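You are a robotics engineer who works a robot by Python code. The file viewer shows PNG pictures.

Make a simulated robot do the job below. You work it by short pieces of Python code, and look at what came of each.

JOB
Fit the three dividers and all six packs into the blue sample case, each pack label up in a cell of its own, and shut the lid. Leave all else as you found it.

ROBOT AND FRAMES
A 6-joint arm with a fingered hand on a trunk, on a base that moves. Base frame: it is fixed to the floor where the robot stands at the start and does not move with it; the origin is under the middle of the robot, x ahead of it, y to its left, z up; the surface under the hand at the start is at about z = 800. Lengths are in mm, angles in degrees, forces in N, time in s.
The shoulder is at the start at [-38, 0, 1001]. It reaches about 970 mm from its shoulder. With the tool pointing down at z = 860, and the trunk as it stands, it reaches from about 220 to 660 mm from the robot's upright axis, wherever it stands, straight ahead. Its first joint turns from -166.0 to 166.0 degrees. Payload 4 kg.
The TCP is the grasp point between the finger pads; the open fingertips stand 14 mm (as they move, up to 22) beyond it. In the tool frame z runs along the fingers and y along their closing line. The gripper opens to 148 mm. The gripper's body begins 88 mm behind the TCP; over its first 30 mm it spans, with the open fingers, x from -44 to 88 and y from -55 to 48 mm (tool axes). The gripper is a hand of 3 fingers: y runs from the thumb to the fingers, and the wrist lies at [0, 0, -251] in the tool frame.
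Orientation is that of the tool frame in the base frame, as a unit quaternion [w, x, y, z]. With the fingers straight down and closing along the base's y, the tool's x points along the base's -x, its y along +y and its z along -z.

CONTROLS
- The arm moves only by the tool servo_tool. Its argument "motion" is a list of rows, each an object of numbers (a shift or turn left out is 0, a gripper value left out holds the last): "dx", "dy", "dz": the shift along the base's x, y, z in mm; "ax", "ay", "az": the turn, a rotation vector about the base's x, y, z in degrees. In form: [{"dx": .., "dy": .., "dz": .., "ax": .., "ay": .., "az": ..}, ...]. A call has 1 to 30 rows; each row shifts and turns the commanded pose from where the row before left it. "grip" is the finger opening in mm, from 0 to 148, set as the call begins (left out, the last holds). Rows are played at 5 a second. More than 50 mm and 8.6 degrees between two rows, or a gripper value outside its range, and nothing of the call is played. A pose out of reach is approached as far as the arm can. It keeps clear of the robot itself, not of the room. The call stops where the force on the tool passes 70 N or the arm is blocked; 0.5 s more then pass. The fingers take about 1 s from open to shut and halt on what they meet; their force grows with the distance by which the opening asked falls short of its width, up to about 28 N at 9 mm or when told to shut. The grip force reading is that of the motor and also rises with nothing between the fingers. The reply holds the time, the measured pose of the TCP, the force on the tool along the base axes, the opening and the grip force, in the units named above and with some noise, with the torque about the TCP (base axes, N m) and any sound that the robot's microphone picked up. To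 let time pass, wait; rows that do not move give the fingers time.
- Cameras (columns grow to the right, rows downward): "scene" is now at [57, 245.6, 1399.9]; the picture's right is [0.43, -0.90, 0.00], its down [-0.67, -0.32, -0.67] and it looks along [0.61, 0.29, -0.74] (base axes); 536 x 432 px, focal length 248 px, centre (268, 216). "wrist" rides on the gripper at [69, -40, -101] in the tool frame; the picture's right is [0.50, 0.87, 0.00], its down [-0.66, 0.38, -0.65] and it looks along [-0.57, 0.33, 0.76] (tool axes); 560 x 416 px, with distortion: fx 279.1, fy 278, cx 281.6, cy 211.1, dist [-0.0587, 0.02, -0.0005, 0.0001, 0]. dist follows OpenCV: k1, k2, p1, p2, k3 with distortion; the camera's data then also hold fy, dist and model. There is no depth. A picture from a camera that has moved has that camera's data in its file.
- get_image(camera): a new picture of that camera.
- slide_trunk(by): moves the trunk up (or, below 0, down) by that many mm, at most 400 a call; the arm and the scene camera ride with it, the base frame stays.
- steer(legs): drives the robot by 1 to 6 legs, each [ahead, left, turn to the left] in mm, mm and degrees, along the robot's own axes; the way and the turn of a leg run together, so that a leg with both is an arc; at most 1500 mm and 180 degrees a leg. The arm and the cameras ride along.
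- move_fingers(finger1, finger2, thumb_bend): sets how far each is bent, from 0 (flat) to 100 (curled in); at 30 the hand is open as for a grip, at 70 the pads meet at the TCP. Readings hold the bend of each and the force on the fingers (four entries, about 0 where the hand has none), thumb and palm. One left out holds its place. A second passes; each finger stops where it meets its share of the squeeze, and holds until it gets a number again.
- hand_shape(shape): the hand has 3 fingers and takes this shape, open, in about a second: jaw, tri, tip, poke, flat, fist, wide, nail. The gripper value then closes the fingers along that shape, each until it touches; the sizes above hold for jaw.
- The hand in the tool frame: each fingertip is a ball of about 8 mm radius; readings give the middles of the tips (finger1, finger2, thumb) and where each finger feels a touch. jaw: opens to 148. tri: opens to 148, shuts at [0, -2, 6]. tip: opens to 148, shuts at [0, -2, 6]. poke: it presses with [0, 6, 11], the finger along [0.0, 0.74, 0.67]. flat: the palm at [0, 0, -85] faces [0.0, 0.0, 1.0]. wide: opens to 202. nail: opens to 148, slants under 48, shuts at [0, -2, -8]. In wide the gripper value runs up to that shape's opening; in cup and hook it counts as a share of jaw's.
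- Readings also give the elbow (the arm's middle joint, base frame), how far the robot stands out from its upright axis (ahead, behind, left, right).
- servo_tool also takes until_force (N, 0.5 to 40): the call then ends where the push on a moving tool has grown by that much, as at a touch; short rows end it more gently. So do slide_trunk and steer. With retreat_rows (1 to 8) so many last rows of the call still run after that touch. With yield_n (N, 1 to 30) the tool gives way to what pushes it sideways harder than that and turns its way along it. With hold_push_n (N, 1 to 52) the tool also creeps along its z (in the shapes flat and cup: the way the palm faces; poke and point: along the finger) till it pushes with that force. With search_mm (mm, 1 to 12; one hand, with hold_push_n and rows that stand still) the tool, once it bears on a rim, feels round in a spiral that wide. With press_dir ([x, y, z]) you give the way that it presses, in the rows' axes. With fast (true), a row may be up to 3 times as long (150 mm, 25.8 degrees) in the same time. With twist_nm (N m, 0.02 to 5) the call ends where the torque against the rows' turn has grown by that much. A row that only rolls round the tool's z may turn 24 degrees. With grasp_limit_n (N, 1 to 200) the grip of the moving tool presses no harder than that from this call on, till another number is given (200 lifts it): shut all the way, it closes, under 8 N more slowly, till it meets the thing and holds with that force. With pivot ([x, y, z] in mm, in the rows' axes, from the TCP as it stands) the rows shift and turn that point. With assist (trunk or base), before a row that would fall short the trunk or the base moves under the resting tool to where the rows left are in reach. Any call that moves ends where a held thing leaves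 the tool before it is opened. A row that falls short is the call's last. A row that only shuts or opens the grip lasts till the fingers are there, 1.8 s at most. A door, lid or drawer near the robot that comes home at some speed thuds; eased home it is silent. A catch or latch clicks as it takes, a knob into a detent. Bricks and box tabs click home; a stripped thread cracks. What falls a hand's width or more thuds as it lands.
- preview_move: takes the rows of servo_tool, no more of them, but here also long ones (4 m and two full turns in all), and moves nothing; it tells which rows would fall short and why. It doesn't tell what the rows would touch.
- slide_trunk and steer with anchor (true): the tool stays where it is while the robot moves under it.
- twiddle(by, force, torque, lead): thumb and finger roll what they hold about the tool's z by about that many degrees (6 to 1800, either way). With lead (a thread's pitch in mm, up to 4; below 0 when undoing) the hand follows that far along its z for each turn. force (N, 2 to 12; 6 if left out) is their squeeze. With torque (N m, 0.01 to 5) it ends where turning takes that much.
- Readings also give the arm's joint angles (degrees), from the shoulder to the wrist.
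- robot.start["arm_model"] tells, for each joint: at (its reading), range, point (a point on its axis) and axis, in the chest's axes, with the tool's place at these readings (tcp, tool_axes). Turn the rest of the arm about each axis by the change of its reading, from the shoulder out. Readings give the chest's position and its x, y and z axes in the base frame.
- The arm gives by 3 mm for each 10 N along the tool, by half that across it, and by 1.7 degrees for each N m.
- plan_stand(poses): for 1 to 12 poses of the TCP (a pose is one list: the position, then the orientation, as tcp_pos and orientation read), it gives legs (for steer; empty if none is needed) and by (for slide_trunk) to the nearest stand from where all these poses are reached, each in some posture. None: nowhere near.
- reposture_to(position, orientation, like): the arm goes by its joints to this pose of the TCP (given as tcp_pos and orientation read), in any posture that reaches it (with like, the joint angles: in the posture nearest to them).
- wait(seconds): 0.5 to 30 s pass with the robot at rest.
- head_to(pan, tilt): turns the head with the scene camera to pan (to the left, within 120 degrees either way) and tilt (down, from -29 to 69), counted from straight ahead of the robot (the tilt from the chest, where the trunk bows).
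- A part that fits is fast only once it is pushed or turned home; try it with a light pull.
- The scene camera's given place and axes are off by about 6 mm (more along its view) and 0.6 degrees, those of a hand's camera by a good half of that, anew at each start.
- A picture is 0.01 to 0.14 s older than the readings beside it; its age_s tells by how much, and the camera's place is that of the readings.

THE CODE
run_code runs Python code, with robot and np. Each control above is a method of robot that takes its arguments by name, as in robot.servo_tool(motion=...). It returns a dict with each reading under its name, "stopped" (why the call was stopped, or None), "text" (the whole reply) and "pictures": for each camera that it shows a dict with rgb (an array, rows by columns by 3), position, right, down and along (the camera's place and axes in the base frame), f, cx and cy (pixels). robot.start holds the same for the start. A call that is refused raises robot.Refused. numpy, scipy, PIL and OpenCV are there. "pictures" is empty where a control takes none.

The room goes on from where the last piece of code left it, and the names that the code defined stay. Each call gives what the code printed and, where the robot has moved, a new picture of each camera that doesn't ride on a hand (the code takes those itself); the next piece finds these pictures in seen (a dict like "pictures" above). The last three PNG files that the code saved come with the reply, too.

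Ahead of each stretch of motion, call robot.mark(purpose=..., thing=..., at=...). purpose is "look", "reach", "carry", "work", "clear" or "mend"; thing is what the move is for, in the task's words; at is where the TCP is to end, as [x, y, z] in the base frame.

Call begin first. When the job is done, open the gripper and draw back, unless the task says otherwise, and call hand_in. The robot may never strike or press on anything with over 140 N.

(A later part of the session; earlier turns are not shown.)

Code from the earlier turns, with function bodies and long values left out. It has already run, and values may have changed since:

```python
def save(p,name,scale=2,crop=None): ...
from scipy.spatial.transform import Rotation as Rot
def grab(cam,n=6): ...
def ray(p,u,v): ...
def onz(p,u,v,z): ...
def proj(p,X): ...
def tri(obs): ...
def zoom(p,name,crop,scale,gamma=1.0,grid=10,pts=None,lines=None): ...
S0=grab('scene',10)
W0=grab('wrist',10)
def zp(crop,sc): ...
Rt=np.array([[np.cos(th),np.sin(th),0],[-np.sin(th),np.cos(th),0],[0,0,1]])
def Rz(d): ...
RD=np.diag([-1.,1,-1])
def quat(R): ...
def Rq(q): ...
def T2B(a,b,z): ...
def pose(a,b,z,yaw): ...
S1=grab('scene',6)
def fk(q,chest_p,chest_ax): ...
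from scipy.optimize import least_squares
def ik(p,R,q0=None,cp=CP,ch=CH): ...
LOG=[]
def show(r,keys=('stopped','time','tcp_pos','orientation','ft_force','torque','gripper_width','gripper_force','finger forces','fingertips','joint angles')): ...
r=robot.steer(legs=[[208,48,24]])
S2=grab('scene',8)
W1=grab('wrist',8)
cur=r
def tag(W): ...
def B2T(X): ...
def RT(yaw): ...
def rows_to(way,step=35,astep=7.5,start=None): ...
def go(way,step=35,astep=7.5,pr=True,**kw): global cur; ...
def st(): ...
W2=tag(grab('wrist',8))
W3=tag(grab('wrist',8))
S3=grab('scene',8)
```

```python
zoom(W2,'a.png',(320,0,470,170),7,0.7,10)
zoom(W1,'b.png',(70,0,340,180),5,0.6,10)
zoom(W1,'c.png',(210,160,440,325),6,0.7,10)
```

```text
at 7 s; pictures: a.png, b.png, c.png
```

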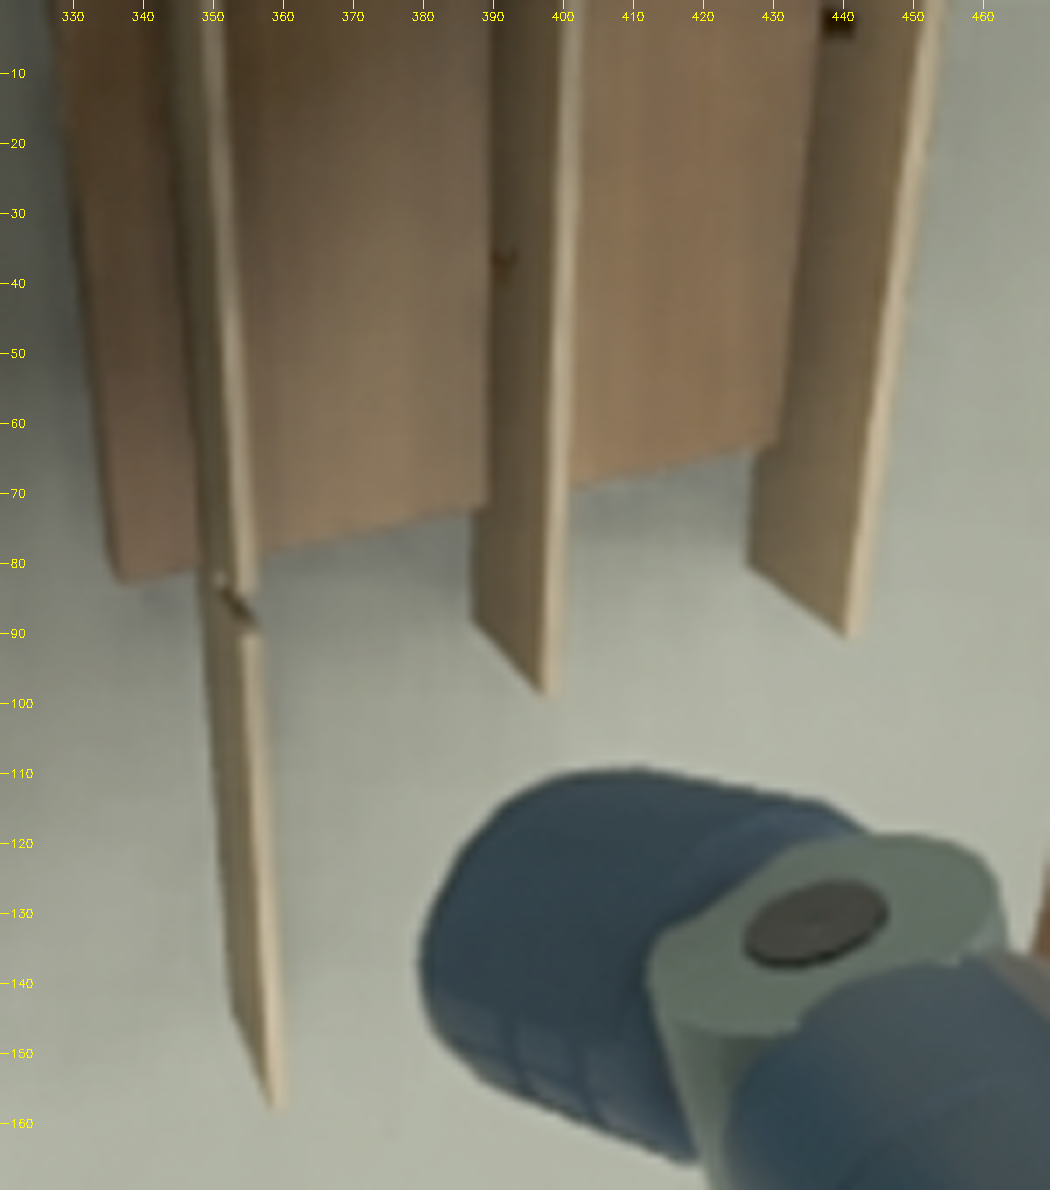

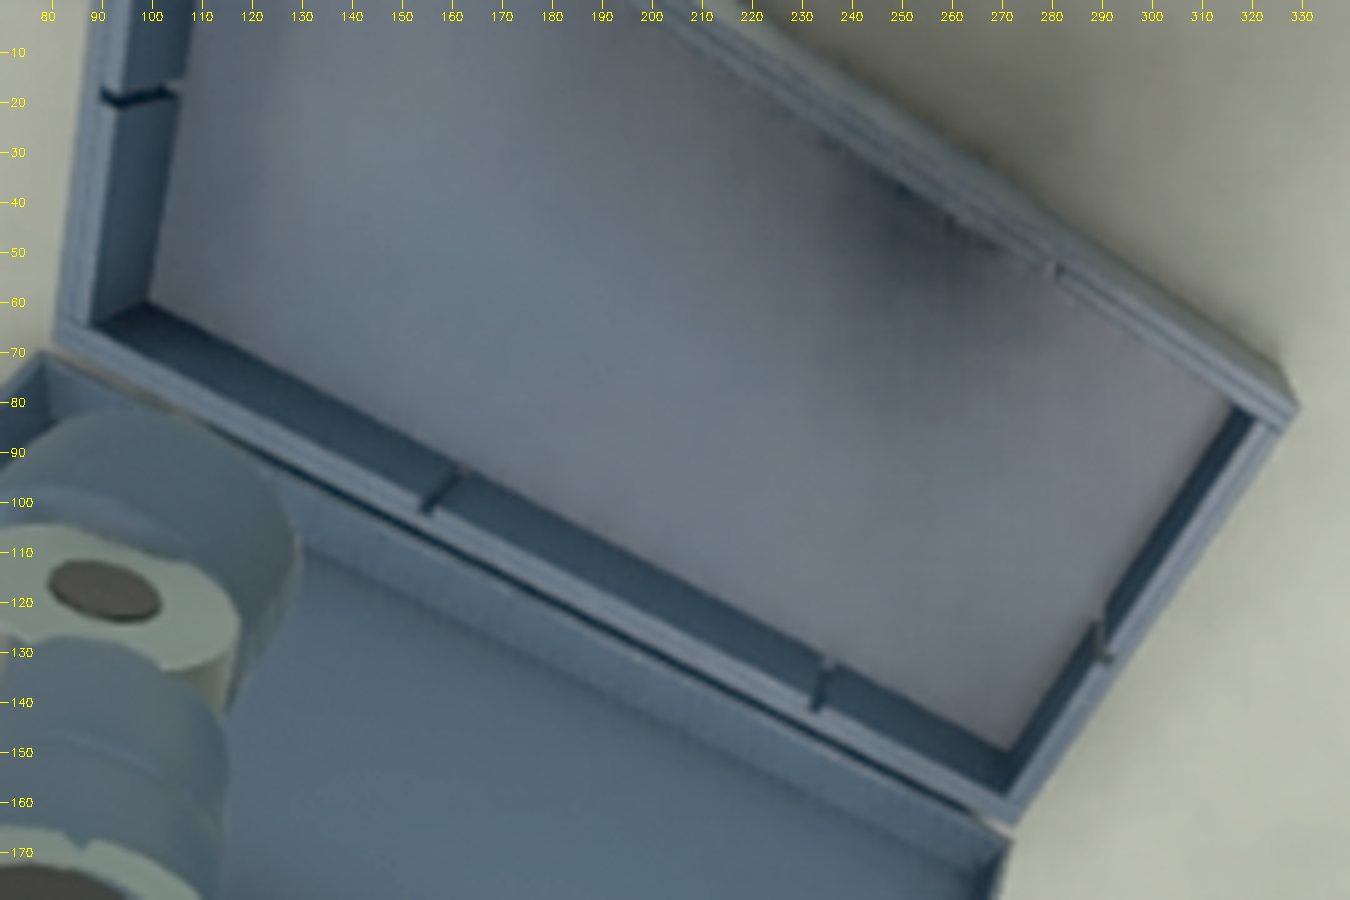

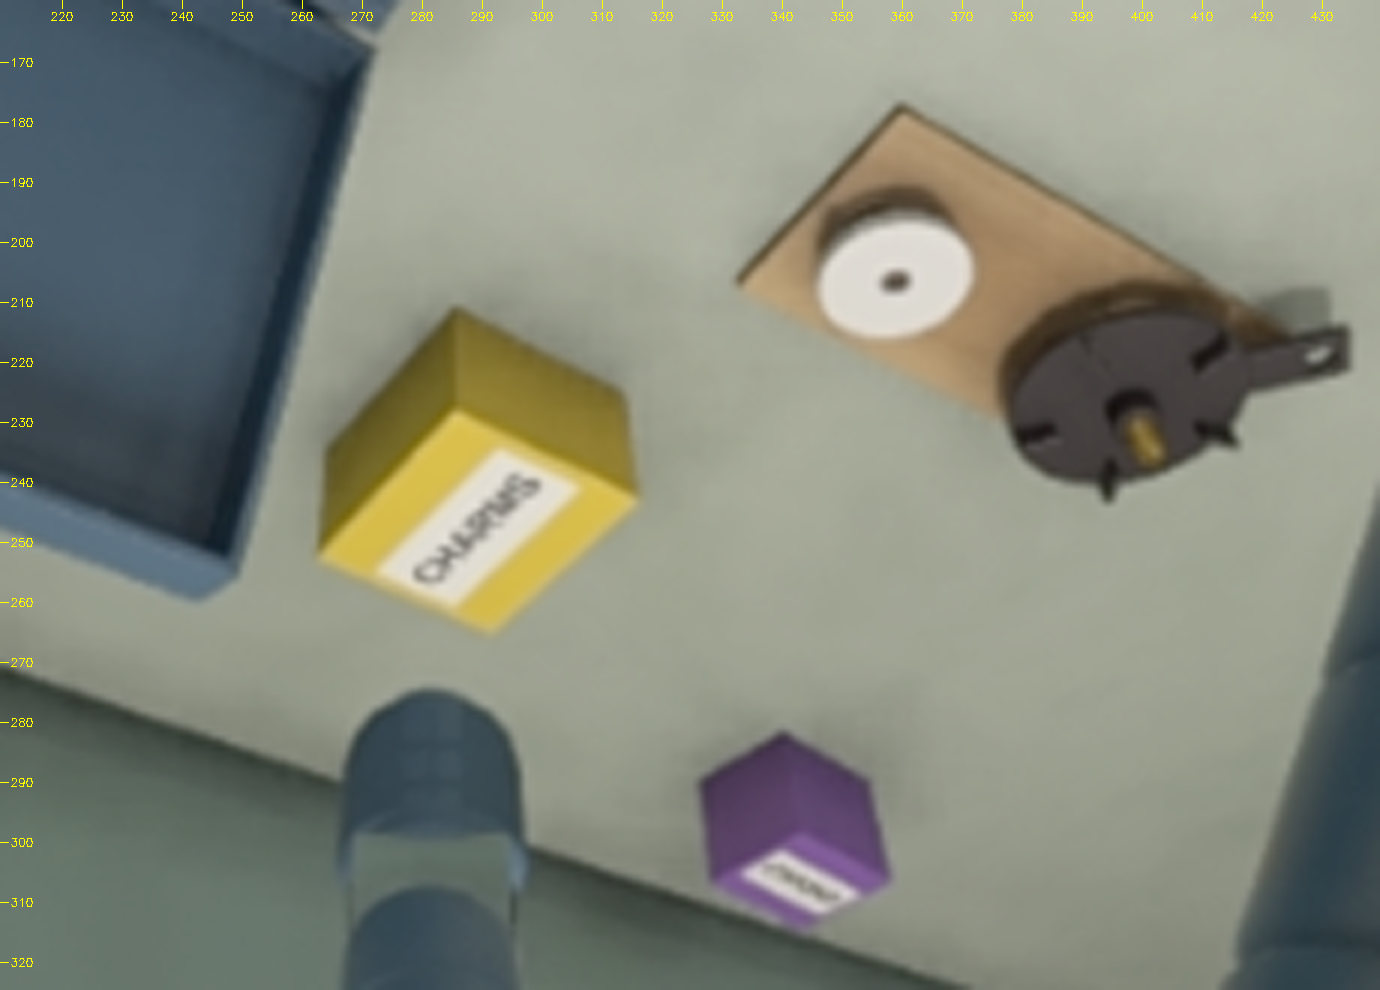

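```python
def cal(p,d):
    M=np.array([p['right'],p['down'],p['along']]).T
    u,_,vt=np.linalg.svd(M);M=u@vt
    q=dict(p);q['position']=p['position']+M@d[:3]
    M=M@Rot.from_rotvec(np.radians(d[3:6])).as_matrix()
    q['right'],q['down'],q['along']=M.T
    return q
V={'W0':W0,'W1':W1,'W2':W2,'W3':W3,'S0':S0,'S1':S1,'S2':S2,'S3':S3}
OBS=[]
def add(view,crop,sc,d):
    z=zp(crop,sc)
    for k,v in d.items(): OBS.append((view,k,np.array(z(*v))))
add('W0',(245,180),6,{'FRo':(172,160),'FLo':(1075,245),'FRb':(175,84),'FLb':(1030,171),'BRo':(130,480),'FRi':(196,182),'FLi':(1040,264),'BLi':(884,523),'BRi':(157,465),'BRf':(166,402),'BLf':(863,459),'nBR':(399,487),'nBL':(716,513),'nR':(162,356),'nL':(950,425),'nFR':(489,203),'nFL':(857,239),'lidL':(958,995),'lidR':(85,952),'latL':(604,1044),'latR':(447,1038)})
add('W1',(70,0),5,{'FLo':(1301,407),'BLo':(1015,826),'BRo':(52,339),'BRi':(88,326),'BLi':(1005,796),'FLi':(1257,418),'BRf':(149,301),'BLf':(1010,752),'nR':(109,98),'nBR':(429,507),'nBL':(817,705),'nL':(1103,656),'nFL':(1052,266),'fR':(181,87),'fBR':(464,471),'fBL':(832,661),'fL':(1100,616)})
add('W2',(80,0),6,{'FLo':(1197,1041),'BLo':(614,1153),'FLi':(1152,1018),'BLi':(624,1120),'BLf':(651,1053),'nBR':(170,322),'nFR':(903,105),'nFL':(1094,759),'nL':(840,1086),'fBR':(252,283),'fL':(861,1013)})
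add('W3',(0,0),6,{'nFR':(1162,59),'nFL':(872,882),'nL':(254,966),'fL':(379,864)})
add('W2',(320,0),7,{'lgL':(277,1108),'lgsL':(250,613),'s2L':(551,696),'s1L':(852,637),'lgLb':(233,1015),'s2Lb':(472,620),'s1Lb':(748,565)})
add('W3',(220,0),5,{'lgL':(46,1221),'lgsL':(254,943),'lgsR':(679,384),'s2R':(905,567),'s1L':(571,1200),'s1R':(1098,715),'lgLb':(66,1100),'s2Lb':(381,1000),'s1Lb':(546,1078),'s2Rb':(826,477),'s1Rb':(1006,616)})
add('W0',(270,65),7,{'lgsL':(915,724),'lgsR':(403,665),'lgR':(99,632),'s2L':(1105,549),'s2R':(461,466),'s1R':(522,233),'s2Rb':(437,380),'s2Lb':(1035,460),'s1Rb':(488,165)})
add('W1',(210,160),6,{'disc':(895,281),'y1':(457,409),'y2':(638,500),'y3':(492,634),'y4':(318,557),'lidL':(238,578)})
add('W2',(0,0),2.4,{'disc':(541,630),'y1':(360,589),'y2':(403,651)})
add('S0',(262,160),9,{'FLo':(80,697),'FRo':(741,708),'FLb':(80,753),'FRb':(731,765),'lidL':(91,124),'lidR':(738,138),'latL':(355,88),'latR':(474,90),'lgR':(783,934),'lgL':(81,912),'lgsL':(309,916),'lgsR':(610,926),'s2L':(257,1021),'s2R':(628,1032),'s1R':(646,1148),'s1L':(261,1138)})
add('S0',(170,150),9,{'disc':(535,548),'y1':(763,377),'y2':(611,375),'y3':(631,266),'y4':(774,270)})
add('S2',(100,60),4.5,{'disc':(273,555),'FRo':(885,533),'FLo':(545,630),'lgL':(584,752),'lgR':(935,645),'y1':(364,414),'y2':(279,431),'y3':(265,357),'y4':(351,341)})
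names=['ca','cb','phi','A','B','zr','zf','zt','t','ga','gL','gR']
c0=np.array([650,85,-.5,58,108,830,802,798,6,8,55,-33.])
def casepts(c):
    ca,cb,phi,A,B,zr,zf,zt,t,ga,gL,gR=c; n=t-1.5
    d={}
    for fa,sa in(('F',-1),('B',1)):
        for fb,sb in(('L',1),('R',-1)):
            d[fa+fb+'o']=(sa*A,sb*B,zr);d[fa+fb+'b']=(sa*A,sb*B,zt);d[fa+fb+'i']=(sa*(A-t),sb*(B-t),zr);d[fa+fb+'f']=(sa*(A-t),sb*(B-t),zf)
            g=gL if sb>0 else gR
            d['n'+fa+fb]=(sa*(A-n),g,zr);d['f'+fa+fb]=(sa*(A-t),g,zf)
    for fb,sb in(('L',1),('R',-1)):
        d['n'+fb]=(ga,sb*(B-n),zr);d['f'+fb]=(ga,sb*(B-t),zf)
    Q=Rz(phi)
    return {k:Rt.T@(Q@np.array(v)+[ca,cb,0]) for k,v in d.items()}
def bundle(OBS,c0):
    cp=casepts(c0)
    free=sorted({k for _,k,_ in OBS if k not in cp})
    X0=[tri([(V[v],*uv) for v,k2,uv in OBS if k2==k])[0] for k in free]
    views=sorted({v for v,_,_ in OBS})
    def unpack(x):
        return x[:12],x[12:18],x[18:24],x[24:24+6*len(views)].reshape(-1,6),x[24+6*len(views):].reshape(-1,3)
    def f(x,det=False):
        c,dw,ds,dv,X=unpack(x)
        pts=casepts(c);pts.update(zip(free,X))
        cams={v:cal(V[v],(dw if v[0]=='W' else ds)+dv[i]) for i,v in enumerate(views)}
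        e=np.array([proj(cams[v],pts[k])[0]-uv for v,k,uv in OBS])
        if det: return e,pts,cams
        return np.r_[e.ravel()/.4,dw/[2.5,2.5,2.5,.4,.4,.4],ds/[5,5,7,.6,.6,.6],(dv/[.25,.25,.25,.04,.04,.04]).ravel()]
    s=least_squares(f,np.r_[c0,np.zeros(12+6*len(views)),np.ravel(X0)],loss='soft_l1',x_scale='jac')
    c,dw,ds,dv,X=unpack(s.x);e,pts,cams=f(s.x,True)
    sd=np.sqrt(np.diag(np.linalg.inv(s.jac.T@s.jac)))
    print({n:(round(a,2),round(b,2)) for n,a,b in zip(names,c.tolist(),sd.tolist())})
    print('dw',np.round(dw,2).tolist(),np.round(sd[12:18],2).tolist(),'ds',np.round(ds,2).tolist(),'rms',np.sqrt((e**2).mean()))
    for (v,k,uv),ee in zip(OBS,e):
        if np.linalg.norm(ee)>1: print('  big',v,k,ee)
    for k in free: print(k,B2T(pts[k]))
    return c,dw,ds,pts,cams
C,DW,DS,PTS,CAMS=bundle(OBS,c0)
```

```text
{'ca': (633.37, 0.4), 'cb': (79.14, 0.45), 'phi': (-2.08, 0.13), 'A': (54.82, 0.19), 'B': (105.04, 0.26), 'zr': (826.6, 3.41), 'zf': (804.78, 3.45), 'zt': (799.11, 3.47), 't': (5.7, 0.16), 'ga': (8.04, 0.21), 'gL': (52.42, 0.25), 'gR': (-33.95, 0.21)}
dw [-0.47, -1.43, -3.62, -0.07, -0.06, -0.1] [0.5, 2.14, 2.54, 0.11, 0.11, 0.11] ds [4.46, 3.31, -0.8, -0.53, 0.3, 0.47] rms 0.3223195762405304
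  big W0 BRf [-1.5  0.2]
  big W1 nFL [0.2 1. ]
  big W1 fBR [ 0.4 -1. ]
  big S0 FRo [0.2 1. ]
  big S0 lidL [0.1 1.2]
  big S2 FLo [-0.9  1. ]
disc [698.5 318.7 816.5]
latL [747.1  94.5 942.6]
latR [745.   55.6 943.1]
lgL [502.4 186.2 831.6]
lgLb [502.6 188.5 799.9]
lgR [495.1 -17.7 830.2]
lgsL [499.7 118.9 831. ]
lgsR [496.4  31.6 831.3]
lidL [733.4 181.6 934.2]
lidR [735.1 -31.9 930.1]
s1L [430.  138.7 831. ]
s1Lb [430.2 139.2 800.4]
s1R [426.6  34.9 831.4]
s1Rb [426.5  35.1 801.1]
s2L [465.4 137.2 831.6]
s2Lb [465.5 138.4 799.7]
s2R [461.5  33.7 831.9]
s2Rb [461.3  34.1 799.8]
y1 [765.1 241.5 836.5]
y2 [770.4 294.2 836.6]
y3 [835.6 291.9 833.2]
y4 [826.2 236.7 837. ]
at 7 s; pictures: none, as the robot has not moved
```

```python
def sphere_outline(p,c,rad):
    d=c-p['position'];L=np.linalg.norm(d);d/=L
    e1=np.cross(d,[0.3,0.5,0.1]);e1/=np.linalg.norm(e1);e2=np.cross(d,e1)
    k=rad*np.sqrt(1-(rad/L)**2)
    return [c-d*rad*rad/L+k*(np.cos(t)*e1+np.sin(t)*e2) for t in np.linspace(0,2*np.pi,25)]
def tipsview(W,tips,name,crop,sc,dw,rad=(8,9.7)):
    p=cal(W,dw)
    L=[sphere_outline(p,W['tcp']+W['R']@np.array(t),r_) for t in tips for r_ in rad]
    zoom(p,name,crop,sc,0.6,20,lines=L)
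tipsview(W3,cur['fingertips'],'a.png',(170,120,390,280),6,DW)
tipsview(W1,robot.start['fingertips'],'b.png',(40,60,530,320),2.8,DW)
for k in('W0','W1','W2','W3'):
    W=V[k];print(W['R'].T@(W['position']-W['tcp']),np.round(W['R'].T@W['along'],4).tolist())
```

```text
[  68.5  -38.4 -100.7] [-0.5669, 0.325, 0.7571]
[  68.9  -39.5 -101.3] [-0.5669, 0.3266, 0.7562]
[  67.6  -38.4 -100.6] [-0.5655, 0.3267, 0.7572]
[  68.9  -38.7 -101.6] [-0.566, 0.3287, 0.756]
at 7 s; pictures: a.png, b.png
```

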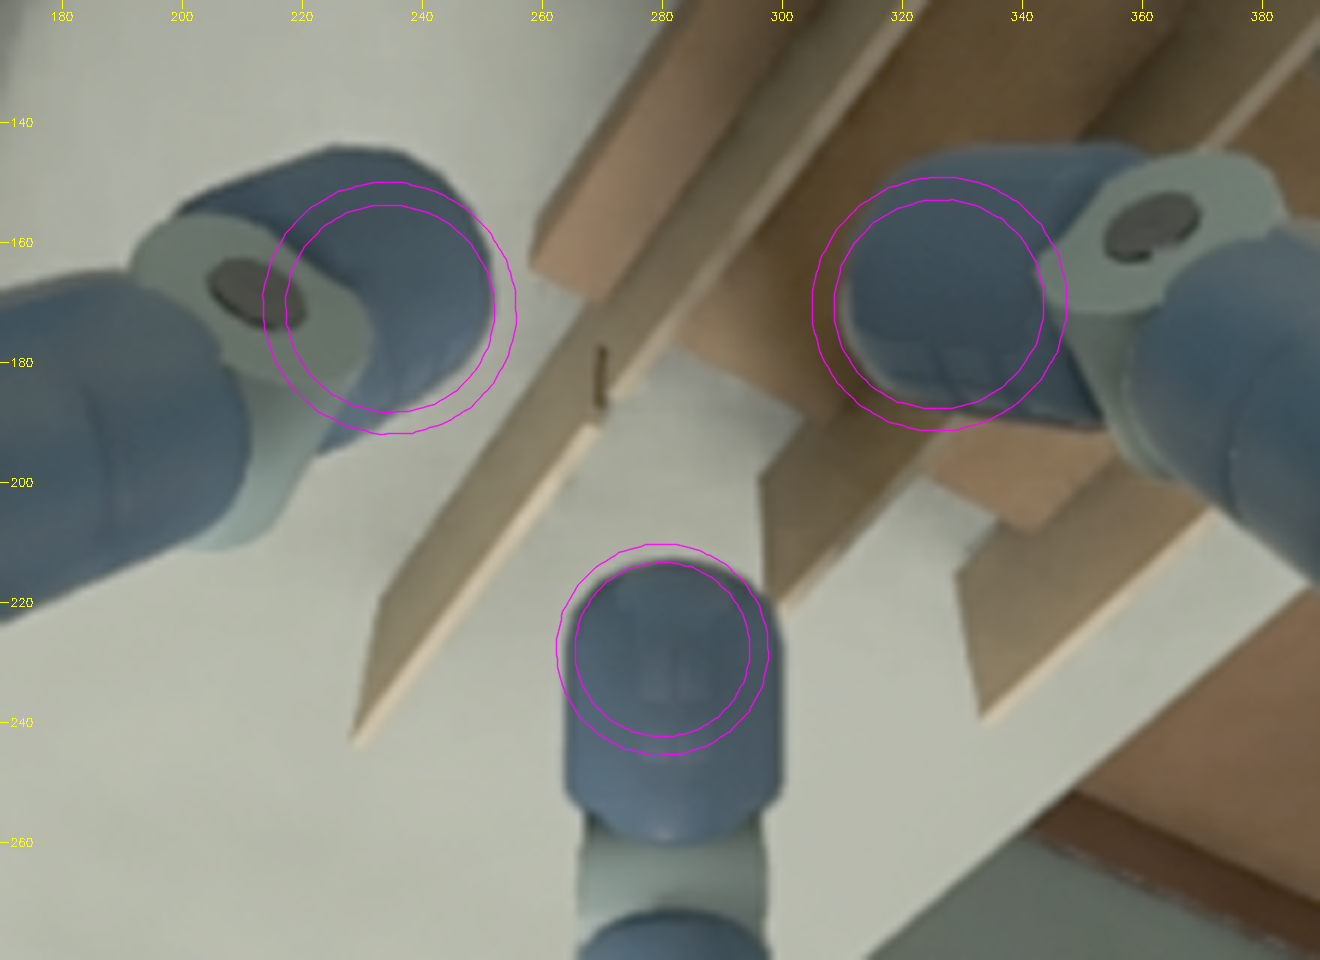

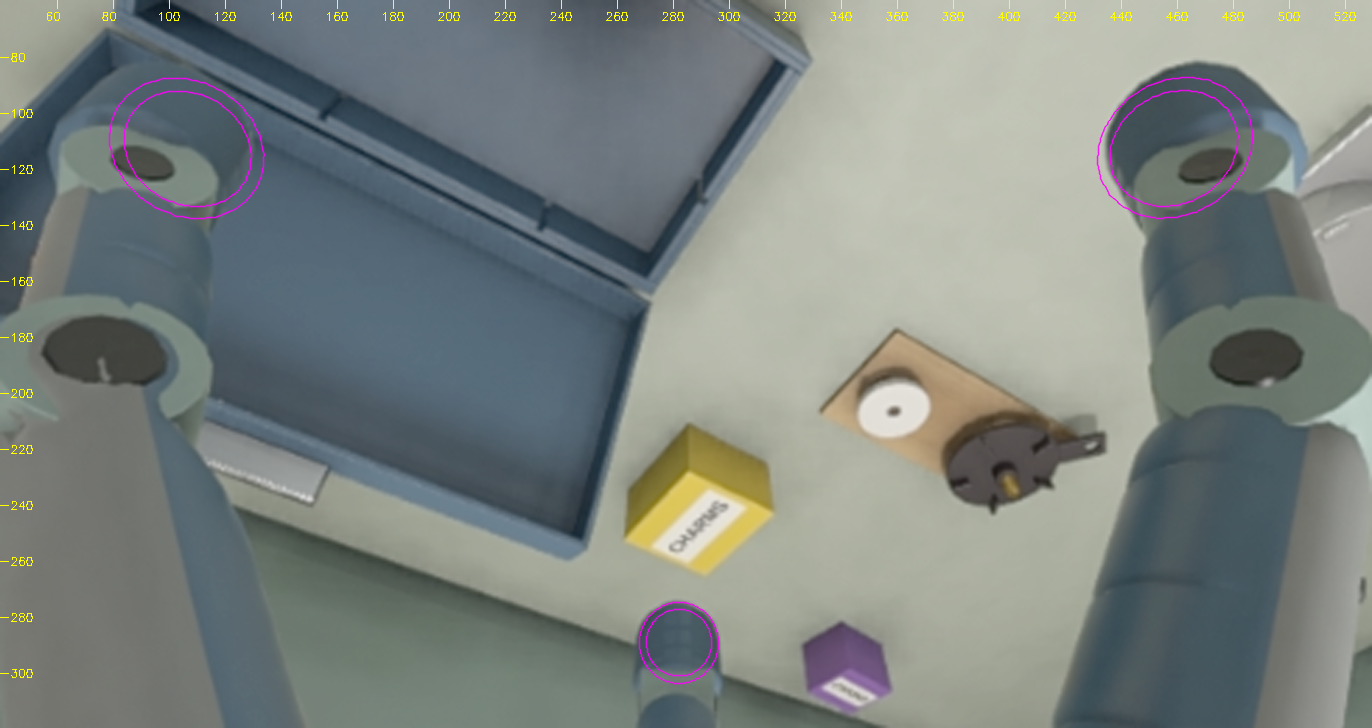

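```python
def toolray(W,u,v,dw=None):
    p=cal(W,DW if dw is None else dw);return W['R'].T@(p['position']-W['tcp']),W['R'].T@ray(p,u,v)
for nm,W,pts in (('148',W1,[(218,283),(184,444)]),('98',W2,[(346,342),(153,445)]),('35',W3,[(510,405),(317,453)])):
    for X,Y in pts:
        o,d=toolray(W,*zp((0,0),2.4)(X,Y))
        print(nm,[o+d*(x-o[0])/d[0] for x in (9.5,11)])
ps=[robot.get_image(camera='wrist') for i in range(6)]
print(ps[0].keys(),ps[0]['text'])
for q in ps: p=q['pictures']['wrist'];print(p['position'],np.round(p['along'],4).tolist(),np.round(p['right'],4).tolist())
for r_ in (robot.start,*LOG): print(r_['tcp_pos'],r_['orientation'])
```

```text
148 [array([  9.5, -78.8, -15.3]), array([ 11. , -77.9, -17.4])]
148 [array([  9.5, -67.3, -45.5]), array([ 11. , -66.7, -46.9])]
98 [array([  9.5, -59.4, -16.8]), array([ 11. , -59. , -18.9])]
98 [array([  9.5, -67.8, -47.7]), array([ 11. , -67.1, -49. ])]
35 [array([  9.5, -35.2, -13.7]), array([ 11. , -35.4, -15.8])]
35 [array([  9.5, -54.6, -39.7]), array([ 11. , -54.3, -41.2])]
dict_keys(['stopped', 'text', 'taken', 'pictures']) taken
[488.9 247.7 986.2] [-0.5349, 0.3774, -0.7559] [-0.5727, -0.8196, -0.0039]
[488.9 247.7 986.2] [-0.5349, 0.3774, -0.7559] [-0.5727, -0.8196, -0.0039]
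[488.9 247.7 986.2] [-0.5349, 0.3774, -0.7559] [-0.5727, -0.8196, -0.0039]
[488.9 247.7 986.2] [-0.5349, 0.3774, -0.7559] [-0.5727, -0.8196, -0.0039]
[488.9 247.7 986.2] [-0.5349, 0.3774, -0.7559] [-0.5727, -0.8196, -0.0039]
[488.9 247.7 986.2] [-0.5349, 0.3774, -0.7559] [-0.5727, -0.8196, -0.0039]
[393.3, 154.2, 1005.0] [0.0, -0.001, 1.0, 0.0]
[459.9, 339.7, 965.3] [0.0, -0.574, 0.819, 0.001]
[425.0, 294.2, 884.6] [-0.002, 0.843, -0.538, 0.0]
at 7 s; pictures: none, as the robot has not moved
```

```python
for i in range(3):
    q=robot.wait(seconds=0.5);p=robot.get_image(camera='wrist')['pictures']['wrist']
    R=Rq(q['orientation'])
    print(q['tcp_pos'],q['orientation'],q['ft_force'],q['torque'],q['robot x, y, heading'],p['position'],np.round(p['along'],4).tolist(),R.T@(p['position']-q['tcp_pos']),q['joint angles'])
cur=q
```

```text
[425.2, 294.5, 884.8] [-0.002, 0.842, -0.539, 0.001] [-0.4, -0.9, -0.2] [-0.01, 0.04, 0.0] [194.5, 89.3, 23.9] [489.1 247.9 986.4] [-0.534, 0.3784, -0.756] [  69.   -39.  -101.5] [-16.8, -3.6, 0.0, 130.8, -4.7, 41.9, -160.8]
[425.3, 294.5, 884.8] [-0.002, 0.842, -0.539, 0.001] [0.8, -0.6, -0.5] [-0.02, 0.0, -0.04] [194.5, 89.3, 23.9] [489.1 247.9 986.4] [-0.5338, 0.3788, -0.756] [  69.   -38.9 -101.5] [-16.8, -3.6, 0.0, 130.8, -4.7, 41.9, -160.8]
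[425.3, 294.5, 884.8] [-0.002, 0.842, -0.539, 0.001] [-0.4, 0.0, 0.2] [0.01, 0.01, 0.01] [194.5, 89.3, 23.9] [489.1 247.9 986.4] [-0.5337, 0.3788, -0.756] [  69.   -38.9 -101.5] [-16.8, -3.6, 0.0, 130.8, -4.7, 41.9, -160.8]
at 8 s; pictures: scene
```

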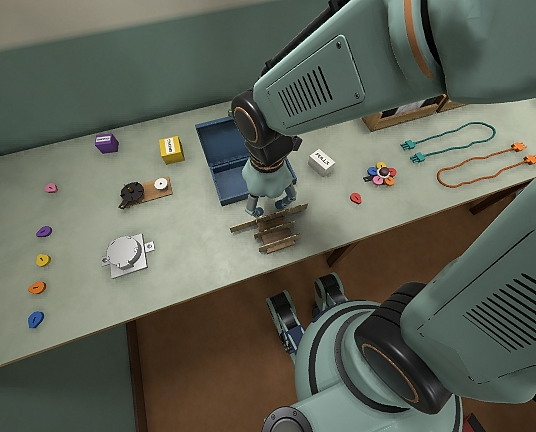

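```python
M0=np.array([W0['R'].T@W0[k] for k in('right','down','along')]).T
print(np.round(M0,4).tolist())
c30,s30=np.cos(np.pi/6),.5
el=np.arcsin(0.7568)
al=np.array([-c30*np.cos(el),s30*np.cos(el),np.sin(el)]);ri=np.array([s30,c30,0]);M0=np.array([ri,np.cross(al,ri),al]).T
print(np.round(M0,4).tolist())
p0=np.array([68.6,-39.6,-101.2])
def fromtcp(W):
    q=dict(W);q['position']=W['tcp']+W['R']@p0;q['right'],q['down'],q['along']=(W['R']@M0).T;return q
def handpose(W):
    M=np.array([W['right'],W['down'],W['along']]).T;u,_,vt=np.linalg.svd(M);R=u@vt@M0.T
    return W['position']-R@p0,R
def bundle2(OBS,c0,V,sp=.25,sa=.04,verbose=False):
    cp=casepts(c0)
    free=sorted({k for _,k,_ in OBS if k not in cp})
    X0=[tri([(V[v],*uv) for v,k2,uv in OBS if k2==k])[0] for k in free]
    views=sorted({v for v,_,_ in OBS})
    def unpack(x):
        return x[:12],x[12:18],x[18:24],x[24:24+6*len(views)].reshape(-1,6),x[24+6*len(views):].reshape(-1,3)
    def f(x):
        c,dw,ds,dv,X=unpack(x)
        pts=casepts(c);pts.update(zip(free,X))
        cams={v:cal(V[v],(dw if v[0]=='W' else ds)+dv[i]) for i,v in enumerate(views)}
        e=np.array([proj(cams[v],pts[k])[0]-uv for v,k,uv in OBS])
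        return np.r_[e.ravel()/.35,dw/[2.5,2.5,2.5,.4,.4,.4],ds/[5,5,7,.6,.6,.6],(dv/[sp,sp,sp,sa,sa,sa]).ravel()]
    s=least_squares(f,np.r_[c0,np.zeros(12+6*len(views)),np.ravel(X0)],loss='soft_l1',x_scale='jac')
    c,dw,ds,dv,X=unpack(s.x)
    print(s.cost,np.round(c,2).tolist(),np.round(dw,2).tolist())
    if verbose: print(dict(zip(views,np.round(dv,2).tolist())))
V2={k:(fromtcp(v) if k[0]=='W' else v) for k,v in V.items()}
bundle2(OBS,C,V,.05,.01);bundle2(OBS,C,V2,.05,.01)
bundle2(OBS,C,V,.6,.1,True);bundle2(OBS,C,V2,.6,.1,True)
for k in('W0','W1','W2','W3'): print(k,B2T(handpose(V[k])[0]),B2T(V[k]['tcp']))
```

```text
[[0.4967, -0.6573, -0.5669], [0.8679, 0.3756, 0.325], [-0.0007, -0.6534, 0.7571]]
[[0.5, -0.6554, -0.5661], [0.866, 0.3784, 0.3268], [0.0, -0.6536, 0.7568]]
69.75049472252869 [633.43, 79.09, -2.07, 54.86, 105.05, 827.43, 805.64, 800.02, 5.71, 8.04, 52.43, -34.02] [-0.28, -1.17, -4.39, -0.12, -0.1, -0.12]
92.97612264495436 [633.85, 79.84, -1.93, 55.11, 105.16, 826.76, 804.67, 799.5, 5.6, 8.28, 52.47, -34.42] [1.28, -0.37, -3.62, -0.07, -0.21, -0.24]
64.53852292114857 [633.24, 79.24, -2.04, 54.74, 104.96, 826.05, 804.22, 798.53, 5.69, 8.03, 52.39, -33.88] [-0.48, -1.77, -2.91, -0.05, -0.03, -0.13]
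{'S0': [0.12, 0.12, 0.17, -0.05, 0.01, 0.02], 'S2': [-0.07, -0.07, -0.17, 0.04, -0.0, -0.01], 'W0': [0.03, -0.03, -0.07, -0.04, 0.0, -0.08], 'W1': [0.01, 0.1, -0.14, 0.05, -0.01, 0.03], 'W2': [0.05, -0.04, -0.01, -0.05, -0.0, 0.04], 'W3': [-0.12, -0.11, 0.11, 0.04, 0.01, -0.01]}
66.23089081065659 [633.74, 79.63, -1.99, 54.92, 105.31, 824.7, 802.72, 797.11, 5.69, 8.11, 52.57, -34.06] [0.07, -1.44, -2.18, 0.0, -0.01, -0.14]
{'S0': [0.08, 0.12, 0.14, -0.05, -0.0, 0.02], 'S2': [-0.04, -0.06, -0.15, 0.03, 0.01, -0.01], 'W0': [0.06, -0.2, -0.01, -0.0, -0.07, 0.05], 'W1': [-0.06, 0.08, -0.41, 0.03, -0.02, 0.04], 'W2': [-0.12, 0.15, 1.02, -0.07, 0.02, -0.02], 'W3': [0.12, -0.11, -0.29, 0.03, 0.08, -0.11]}
W0 [ 422.2  -25.6 1004.5] [ 421.6  -26.5 1005. ]
W1 [ 608.1  149.  1005. ] [ 608.3  148.9 1004.8]
W2 [560.2 115.  964.7] [560.4 113.5 965.3]
W3 [508.4  86.8 885.1] [509.5  87.  884.6]
at 8 s; pictures: none, as the robot has not moved
```

```python
def now():
    return handpose(robot.get_image(camera='wrist')['pictures']['wrist'])
def yawof(R):
    R=Rt@R;return np.degrees(np.arctan2(-R[0,1],R[1,1]))
def st():
    p,R=now();Q=Rt@R
    print('t',cur['time'],'stop',cur['stopped'],'T',np.round(B2T(p),2).tolist(),'yaw %.2f'%yawof(R),'z',np.round(np.degrees(Q[:2,2]),2).tolist(),'F',Rt@cur['ft_force'],'Tq',np.round(Rt@cur['torque'],2).tolist(),'w',cur['gripper_width'],cur['gripper_force'],cur['finger forces'],'j',cur['joint angles'])
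    ks=[k for k in cur if k not in robot.start and k not in('pictures','text') and not k.startswith('joints allow')]
    if ks: print({k:cur[k] for k in ks})
def go(way,step=35,astep=7.5,pr=True,hold=0,**kw):
    global cur
    rows=rows_to(way,step,astep,start=now())+[{}]*hold
    cur=robot.servo_tool(motion=rows,**kw); LOG.append(cur)
    if pr: st()
    return cur
def wgrab(n=6):
    W=grab('wrist',n);W['tcp'],W['R']=handpose(W);return W
go([(T2B(495.8,84.3,852),RT(87.95),20),(T2B(495.8,84.3,828),RT(87.95),12)],grip=20)
W4=wgrab()
zoom(cal(W4,DW),'a.png',(0,0,560,416),2.4,0.7,20,lines=[[PTS['lgL'],PTS['lgR']]])
print(cur['fingertips'])
```

```text
t 9.6 stop None T [496.27, 83.43, 827.41] yaw 88.06 z [-0.05, -0.26] F [-0.7  0.3  0.5] Tq [-0.01, 0.0, 0.02] w 20.5 0.1 [0.0, 0.1, 0.0, 0.0, 0.0, 0.1] j [-16.6, 2.5, 0.0, 136.1, -6.9, 31.0, -156.8]
[[14.9, 8.8, 5.9], [-15.0, 9.2, 5.8], [0.4, -18.5, 6.1]]
at 10 s; pictures: scene, a.png
```

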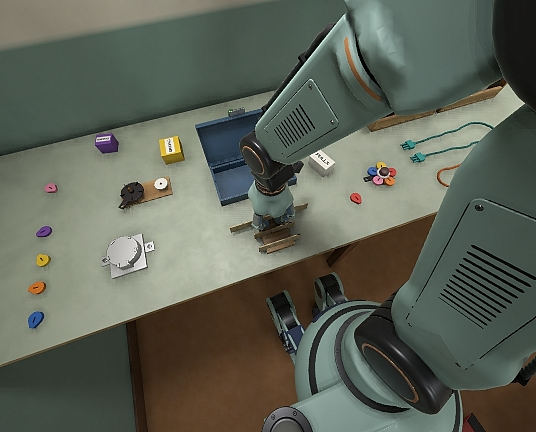

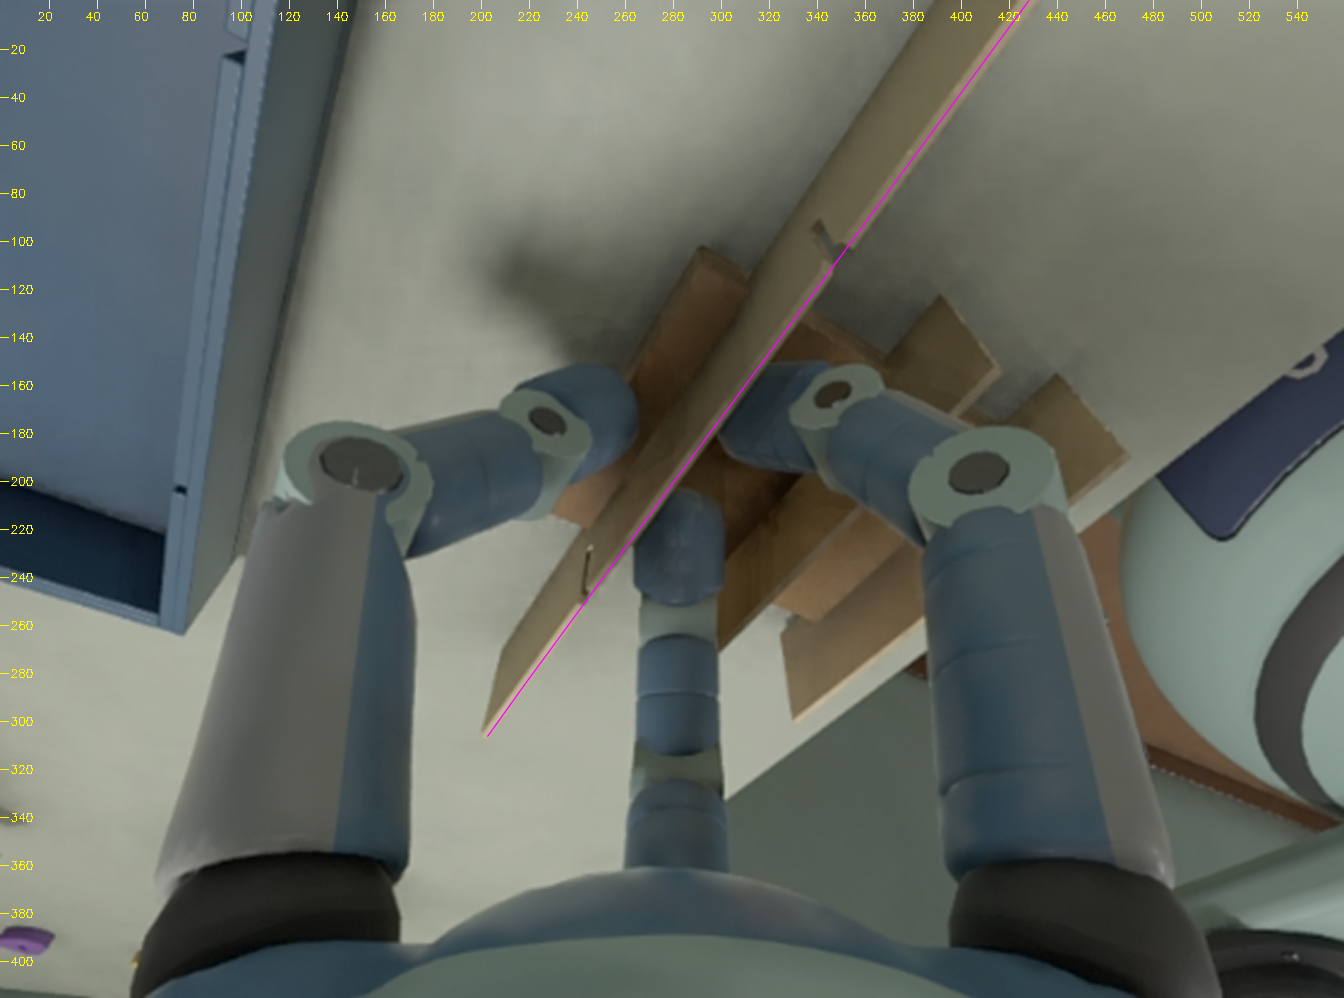

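```python
cur=robot.servo_tool(motion=[{},{},{}],grip=0);st();print(cur['fingertips']);print(cur['text'])
W5=wgrab()
zoom(cal(W5,DW),'a.png',(0,0,560,416),2.4,0.7,20,lines=[[PTS['lgL'],PTS['lgR']]])
```

```text
t 11.1 stop None T [496.62, 83.53, 827.67] yaw 88.06 z [0.07, -0.24] F [ 1.3 -1.  -0.2] Tq [0.01, -0.04, 0.03] w 2.3 28.4 [0.1, 0.0, 0.0, 0.0, 27.1, 0.0] j [-16.6, 2.5, 0.0, 136.1, -6.9, 30.9, -156.8]
{'mean force': [0.25, 0.09, 0.29], 'touch': [None, None, [0.4, -2.8, 4.6]]}
[[4.6, 4.3, 5.2], [-5.3, 3.9, 3.8], [0.6, -7.3, 5.3]]
time: 11.1
tcp_pos: [414.2, 284.5, 827.9]
orientation: [0.001, 0.834, -0.552, 0.002]
ft_force: [1.6, -0.4, -0.2]
mean force: [0.25, 0.09, 0.29]
torque: [0.02, -0.03, 0.03]
gripper_width: 2.3
gripper_force: 28.4
shape: jaw
bend: [71.0, 71.0, 69.0]
finger forces: [0.1, 0.0, 0.0, 0.0, 27.1, 0.0]
fingertips: [[4.6, 4.3, 5.2], [-5.3, 3.9, 3.8], [0.6, -7.3, 5.3]]
touch: [-, -, [0.4, -2.8, 4.6]]
joint angles: [-16.6, 2.5, 0.0, 136.1, -6.9, 30.9, -156.8]
elbow: [264.7, 137.6, 1355.7]
joints allow a turn about the tool's z of: [330.0, -10.0]
trunk travel left (down, up): [-150.0, 167.0]
robot x, y, heading: [194.6, 89.3, 23.9]
stands out: [341.0, 316.0, 348.0, 260.0]
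chest position: [130.6, 62.8, 1007.5]
chest axes: [[0.8956, 0.3994, -0.1961], [-0.4073, 0.9133, 0.0], [0.1791, 0.0799, 0.9806]]
head pan, tilt: [-19.9, 64.0]
at 11 s; pictures: scene, a.png
```

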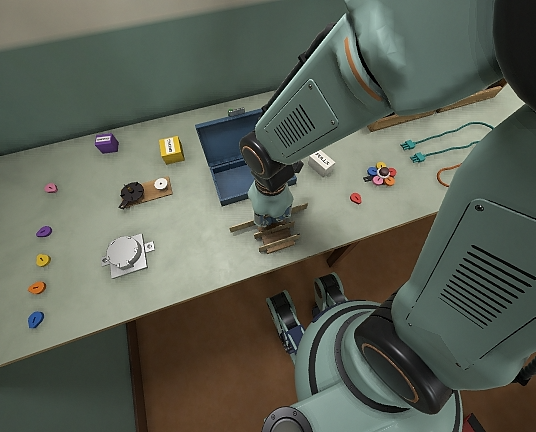

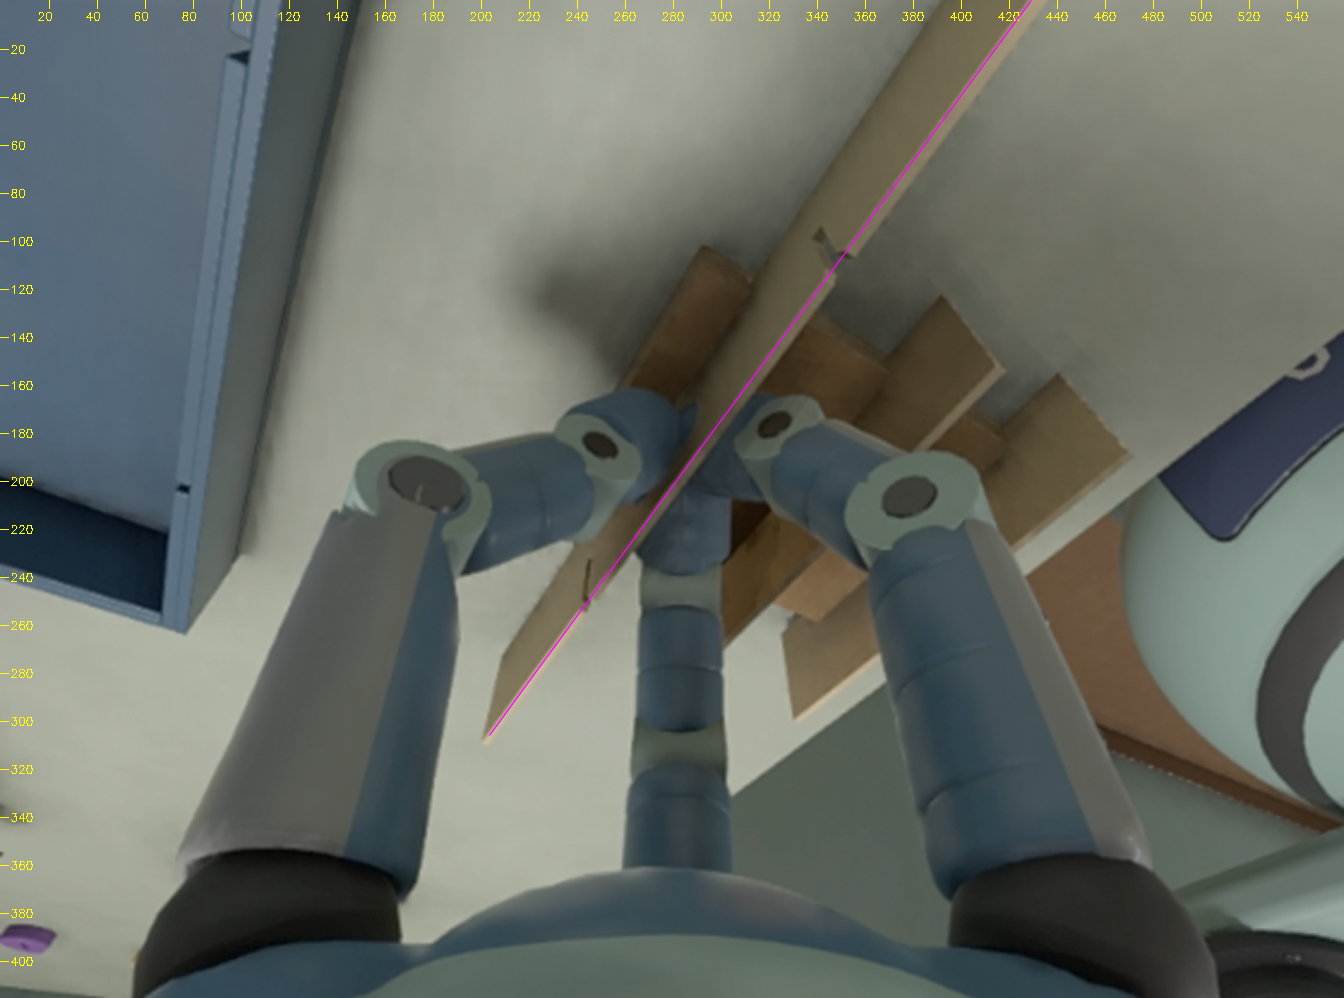

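```python
robot.mark(purpose='carry',thing='the long divider',at=T2B(643,79,833).tolist())
go([(T2B(496.6,83.5,850),RT(88.06),8),(T2B(500,83.5,872),RT(88.06),20),(T2B(565,82,885),RT(-2))],astep=8.3)
W6=wgrab();print(cur['fingertips'],cur.get('touch'))
zoom(cal(W6,DW),'a.png',(0,0,560,416),2.4,0.7,20)
```

```text
t 14.8 stop None T [564.28, 83.02, 883.45] yaw -1.99 z [-0.06, 0.19] F [-0.3 -0.9 -0.7] Tq [-0.0, -0.03, 0.01] w 2.0 28.0 [0.1, 0.0, 0.0, 0.0, 26.2, 0.0] j [-13.7, 3.3, 0.0, 121.2, -3.4, 44.5, -73.1]
{'touch': [None, None, [-0.1, -2.8, 4.9]]}
[[4.6, 4.3, 5.2], [-5.3, 3.9, 3.8], [0.6, -7.3, 5.3]] [None, None, [-0.1, -2.8, 4.9]]
at 15 s; pictures: scene, a.png
```

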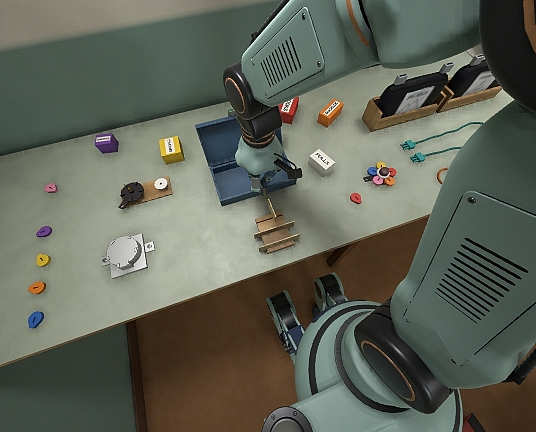

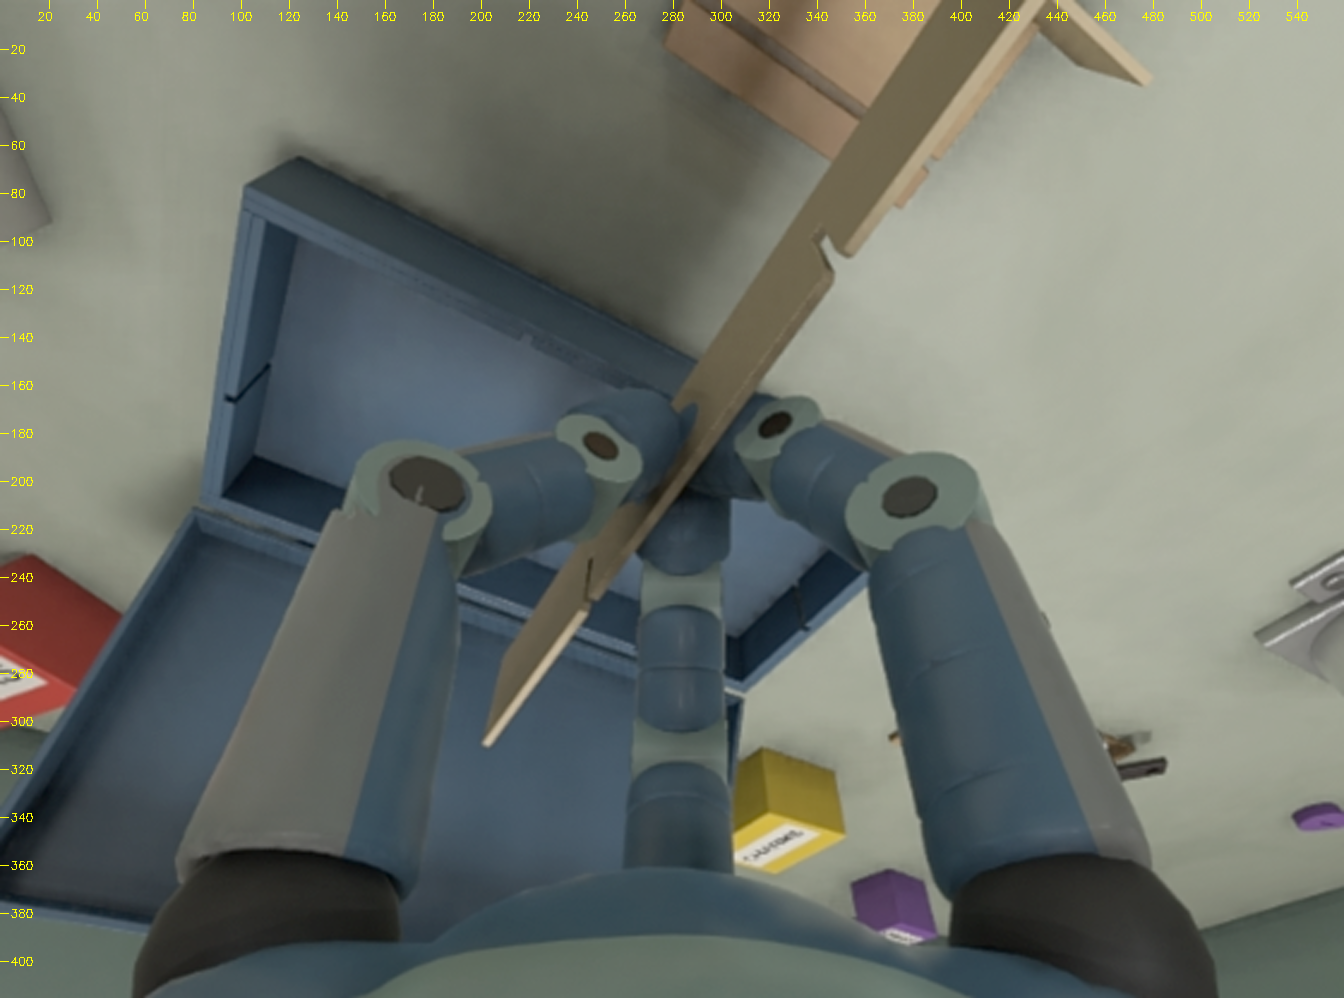

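```python
go([(T2B(643,79,866),RT(-92.07))],astep=8.3,hold=2)
W7=wgrab(10);S4=grab('scene',6)
cp=casepts(C)
def caselines(cp): return [[cp[k] for k in('FLo','FRo','BRo','BLo','FLo')],[cp[k] for k in('FLi','FRi','BRi','BLi','FLi')]]+[[cp['n'+k],cp['f'+k]] for k in('L','R','FL','FR','BL','BR')]
zoom(cal(W7,DW),'a.png',(0,0,560,416),2.4,0.7,20,lines=caselines(cp))
zoom(W7,'b.png',(150,190,290,330),9,0.7,10)
zoom(W7,'c.png',(290,0,470,150),8,0.7,10)
```

```text
t 17.7 stop None T [641.45, 78.96, 866.53] yaw -92.20 z [0.01, -0.1] F [-0.5  0.2 -0.4] Tq [0.02, -0.01, -0.03] w 2.0 27.7 [0.0, 0.0, 0.1, 0.0, 26.2, 0.0] j [-11.1, 14.2, 0.0, 107.3, -3.1, 47.5, 14.3]
{'mean force': [0.19, 0.04, -0.02], 'touch': [None, None, [0.3, -2.8, 5.0]]}
at 18 s; pictures: scene, a.png, b.png, c.png
```

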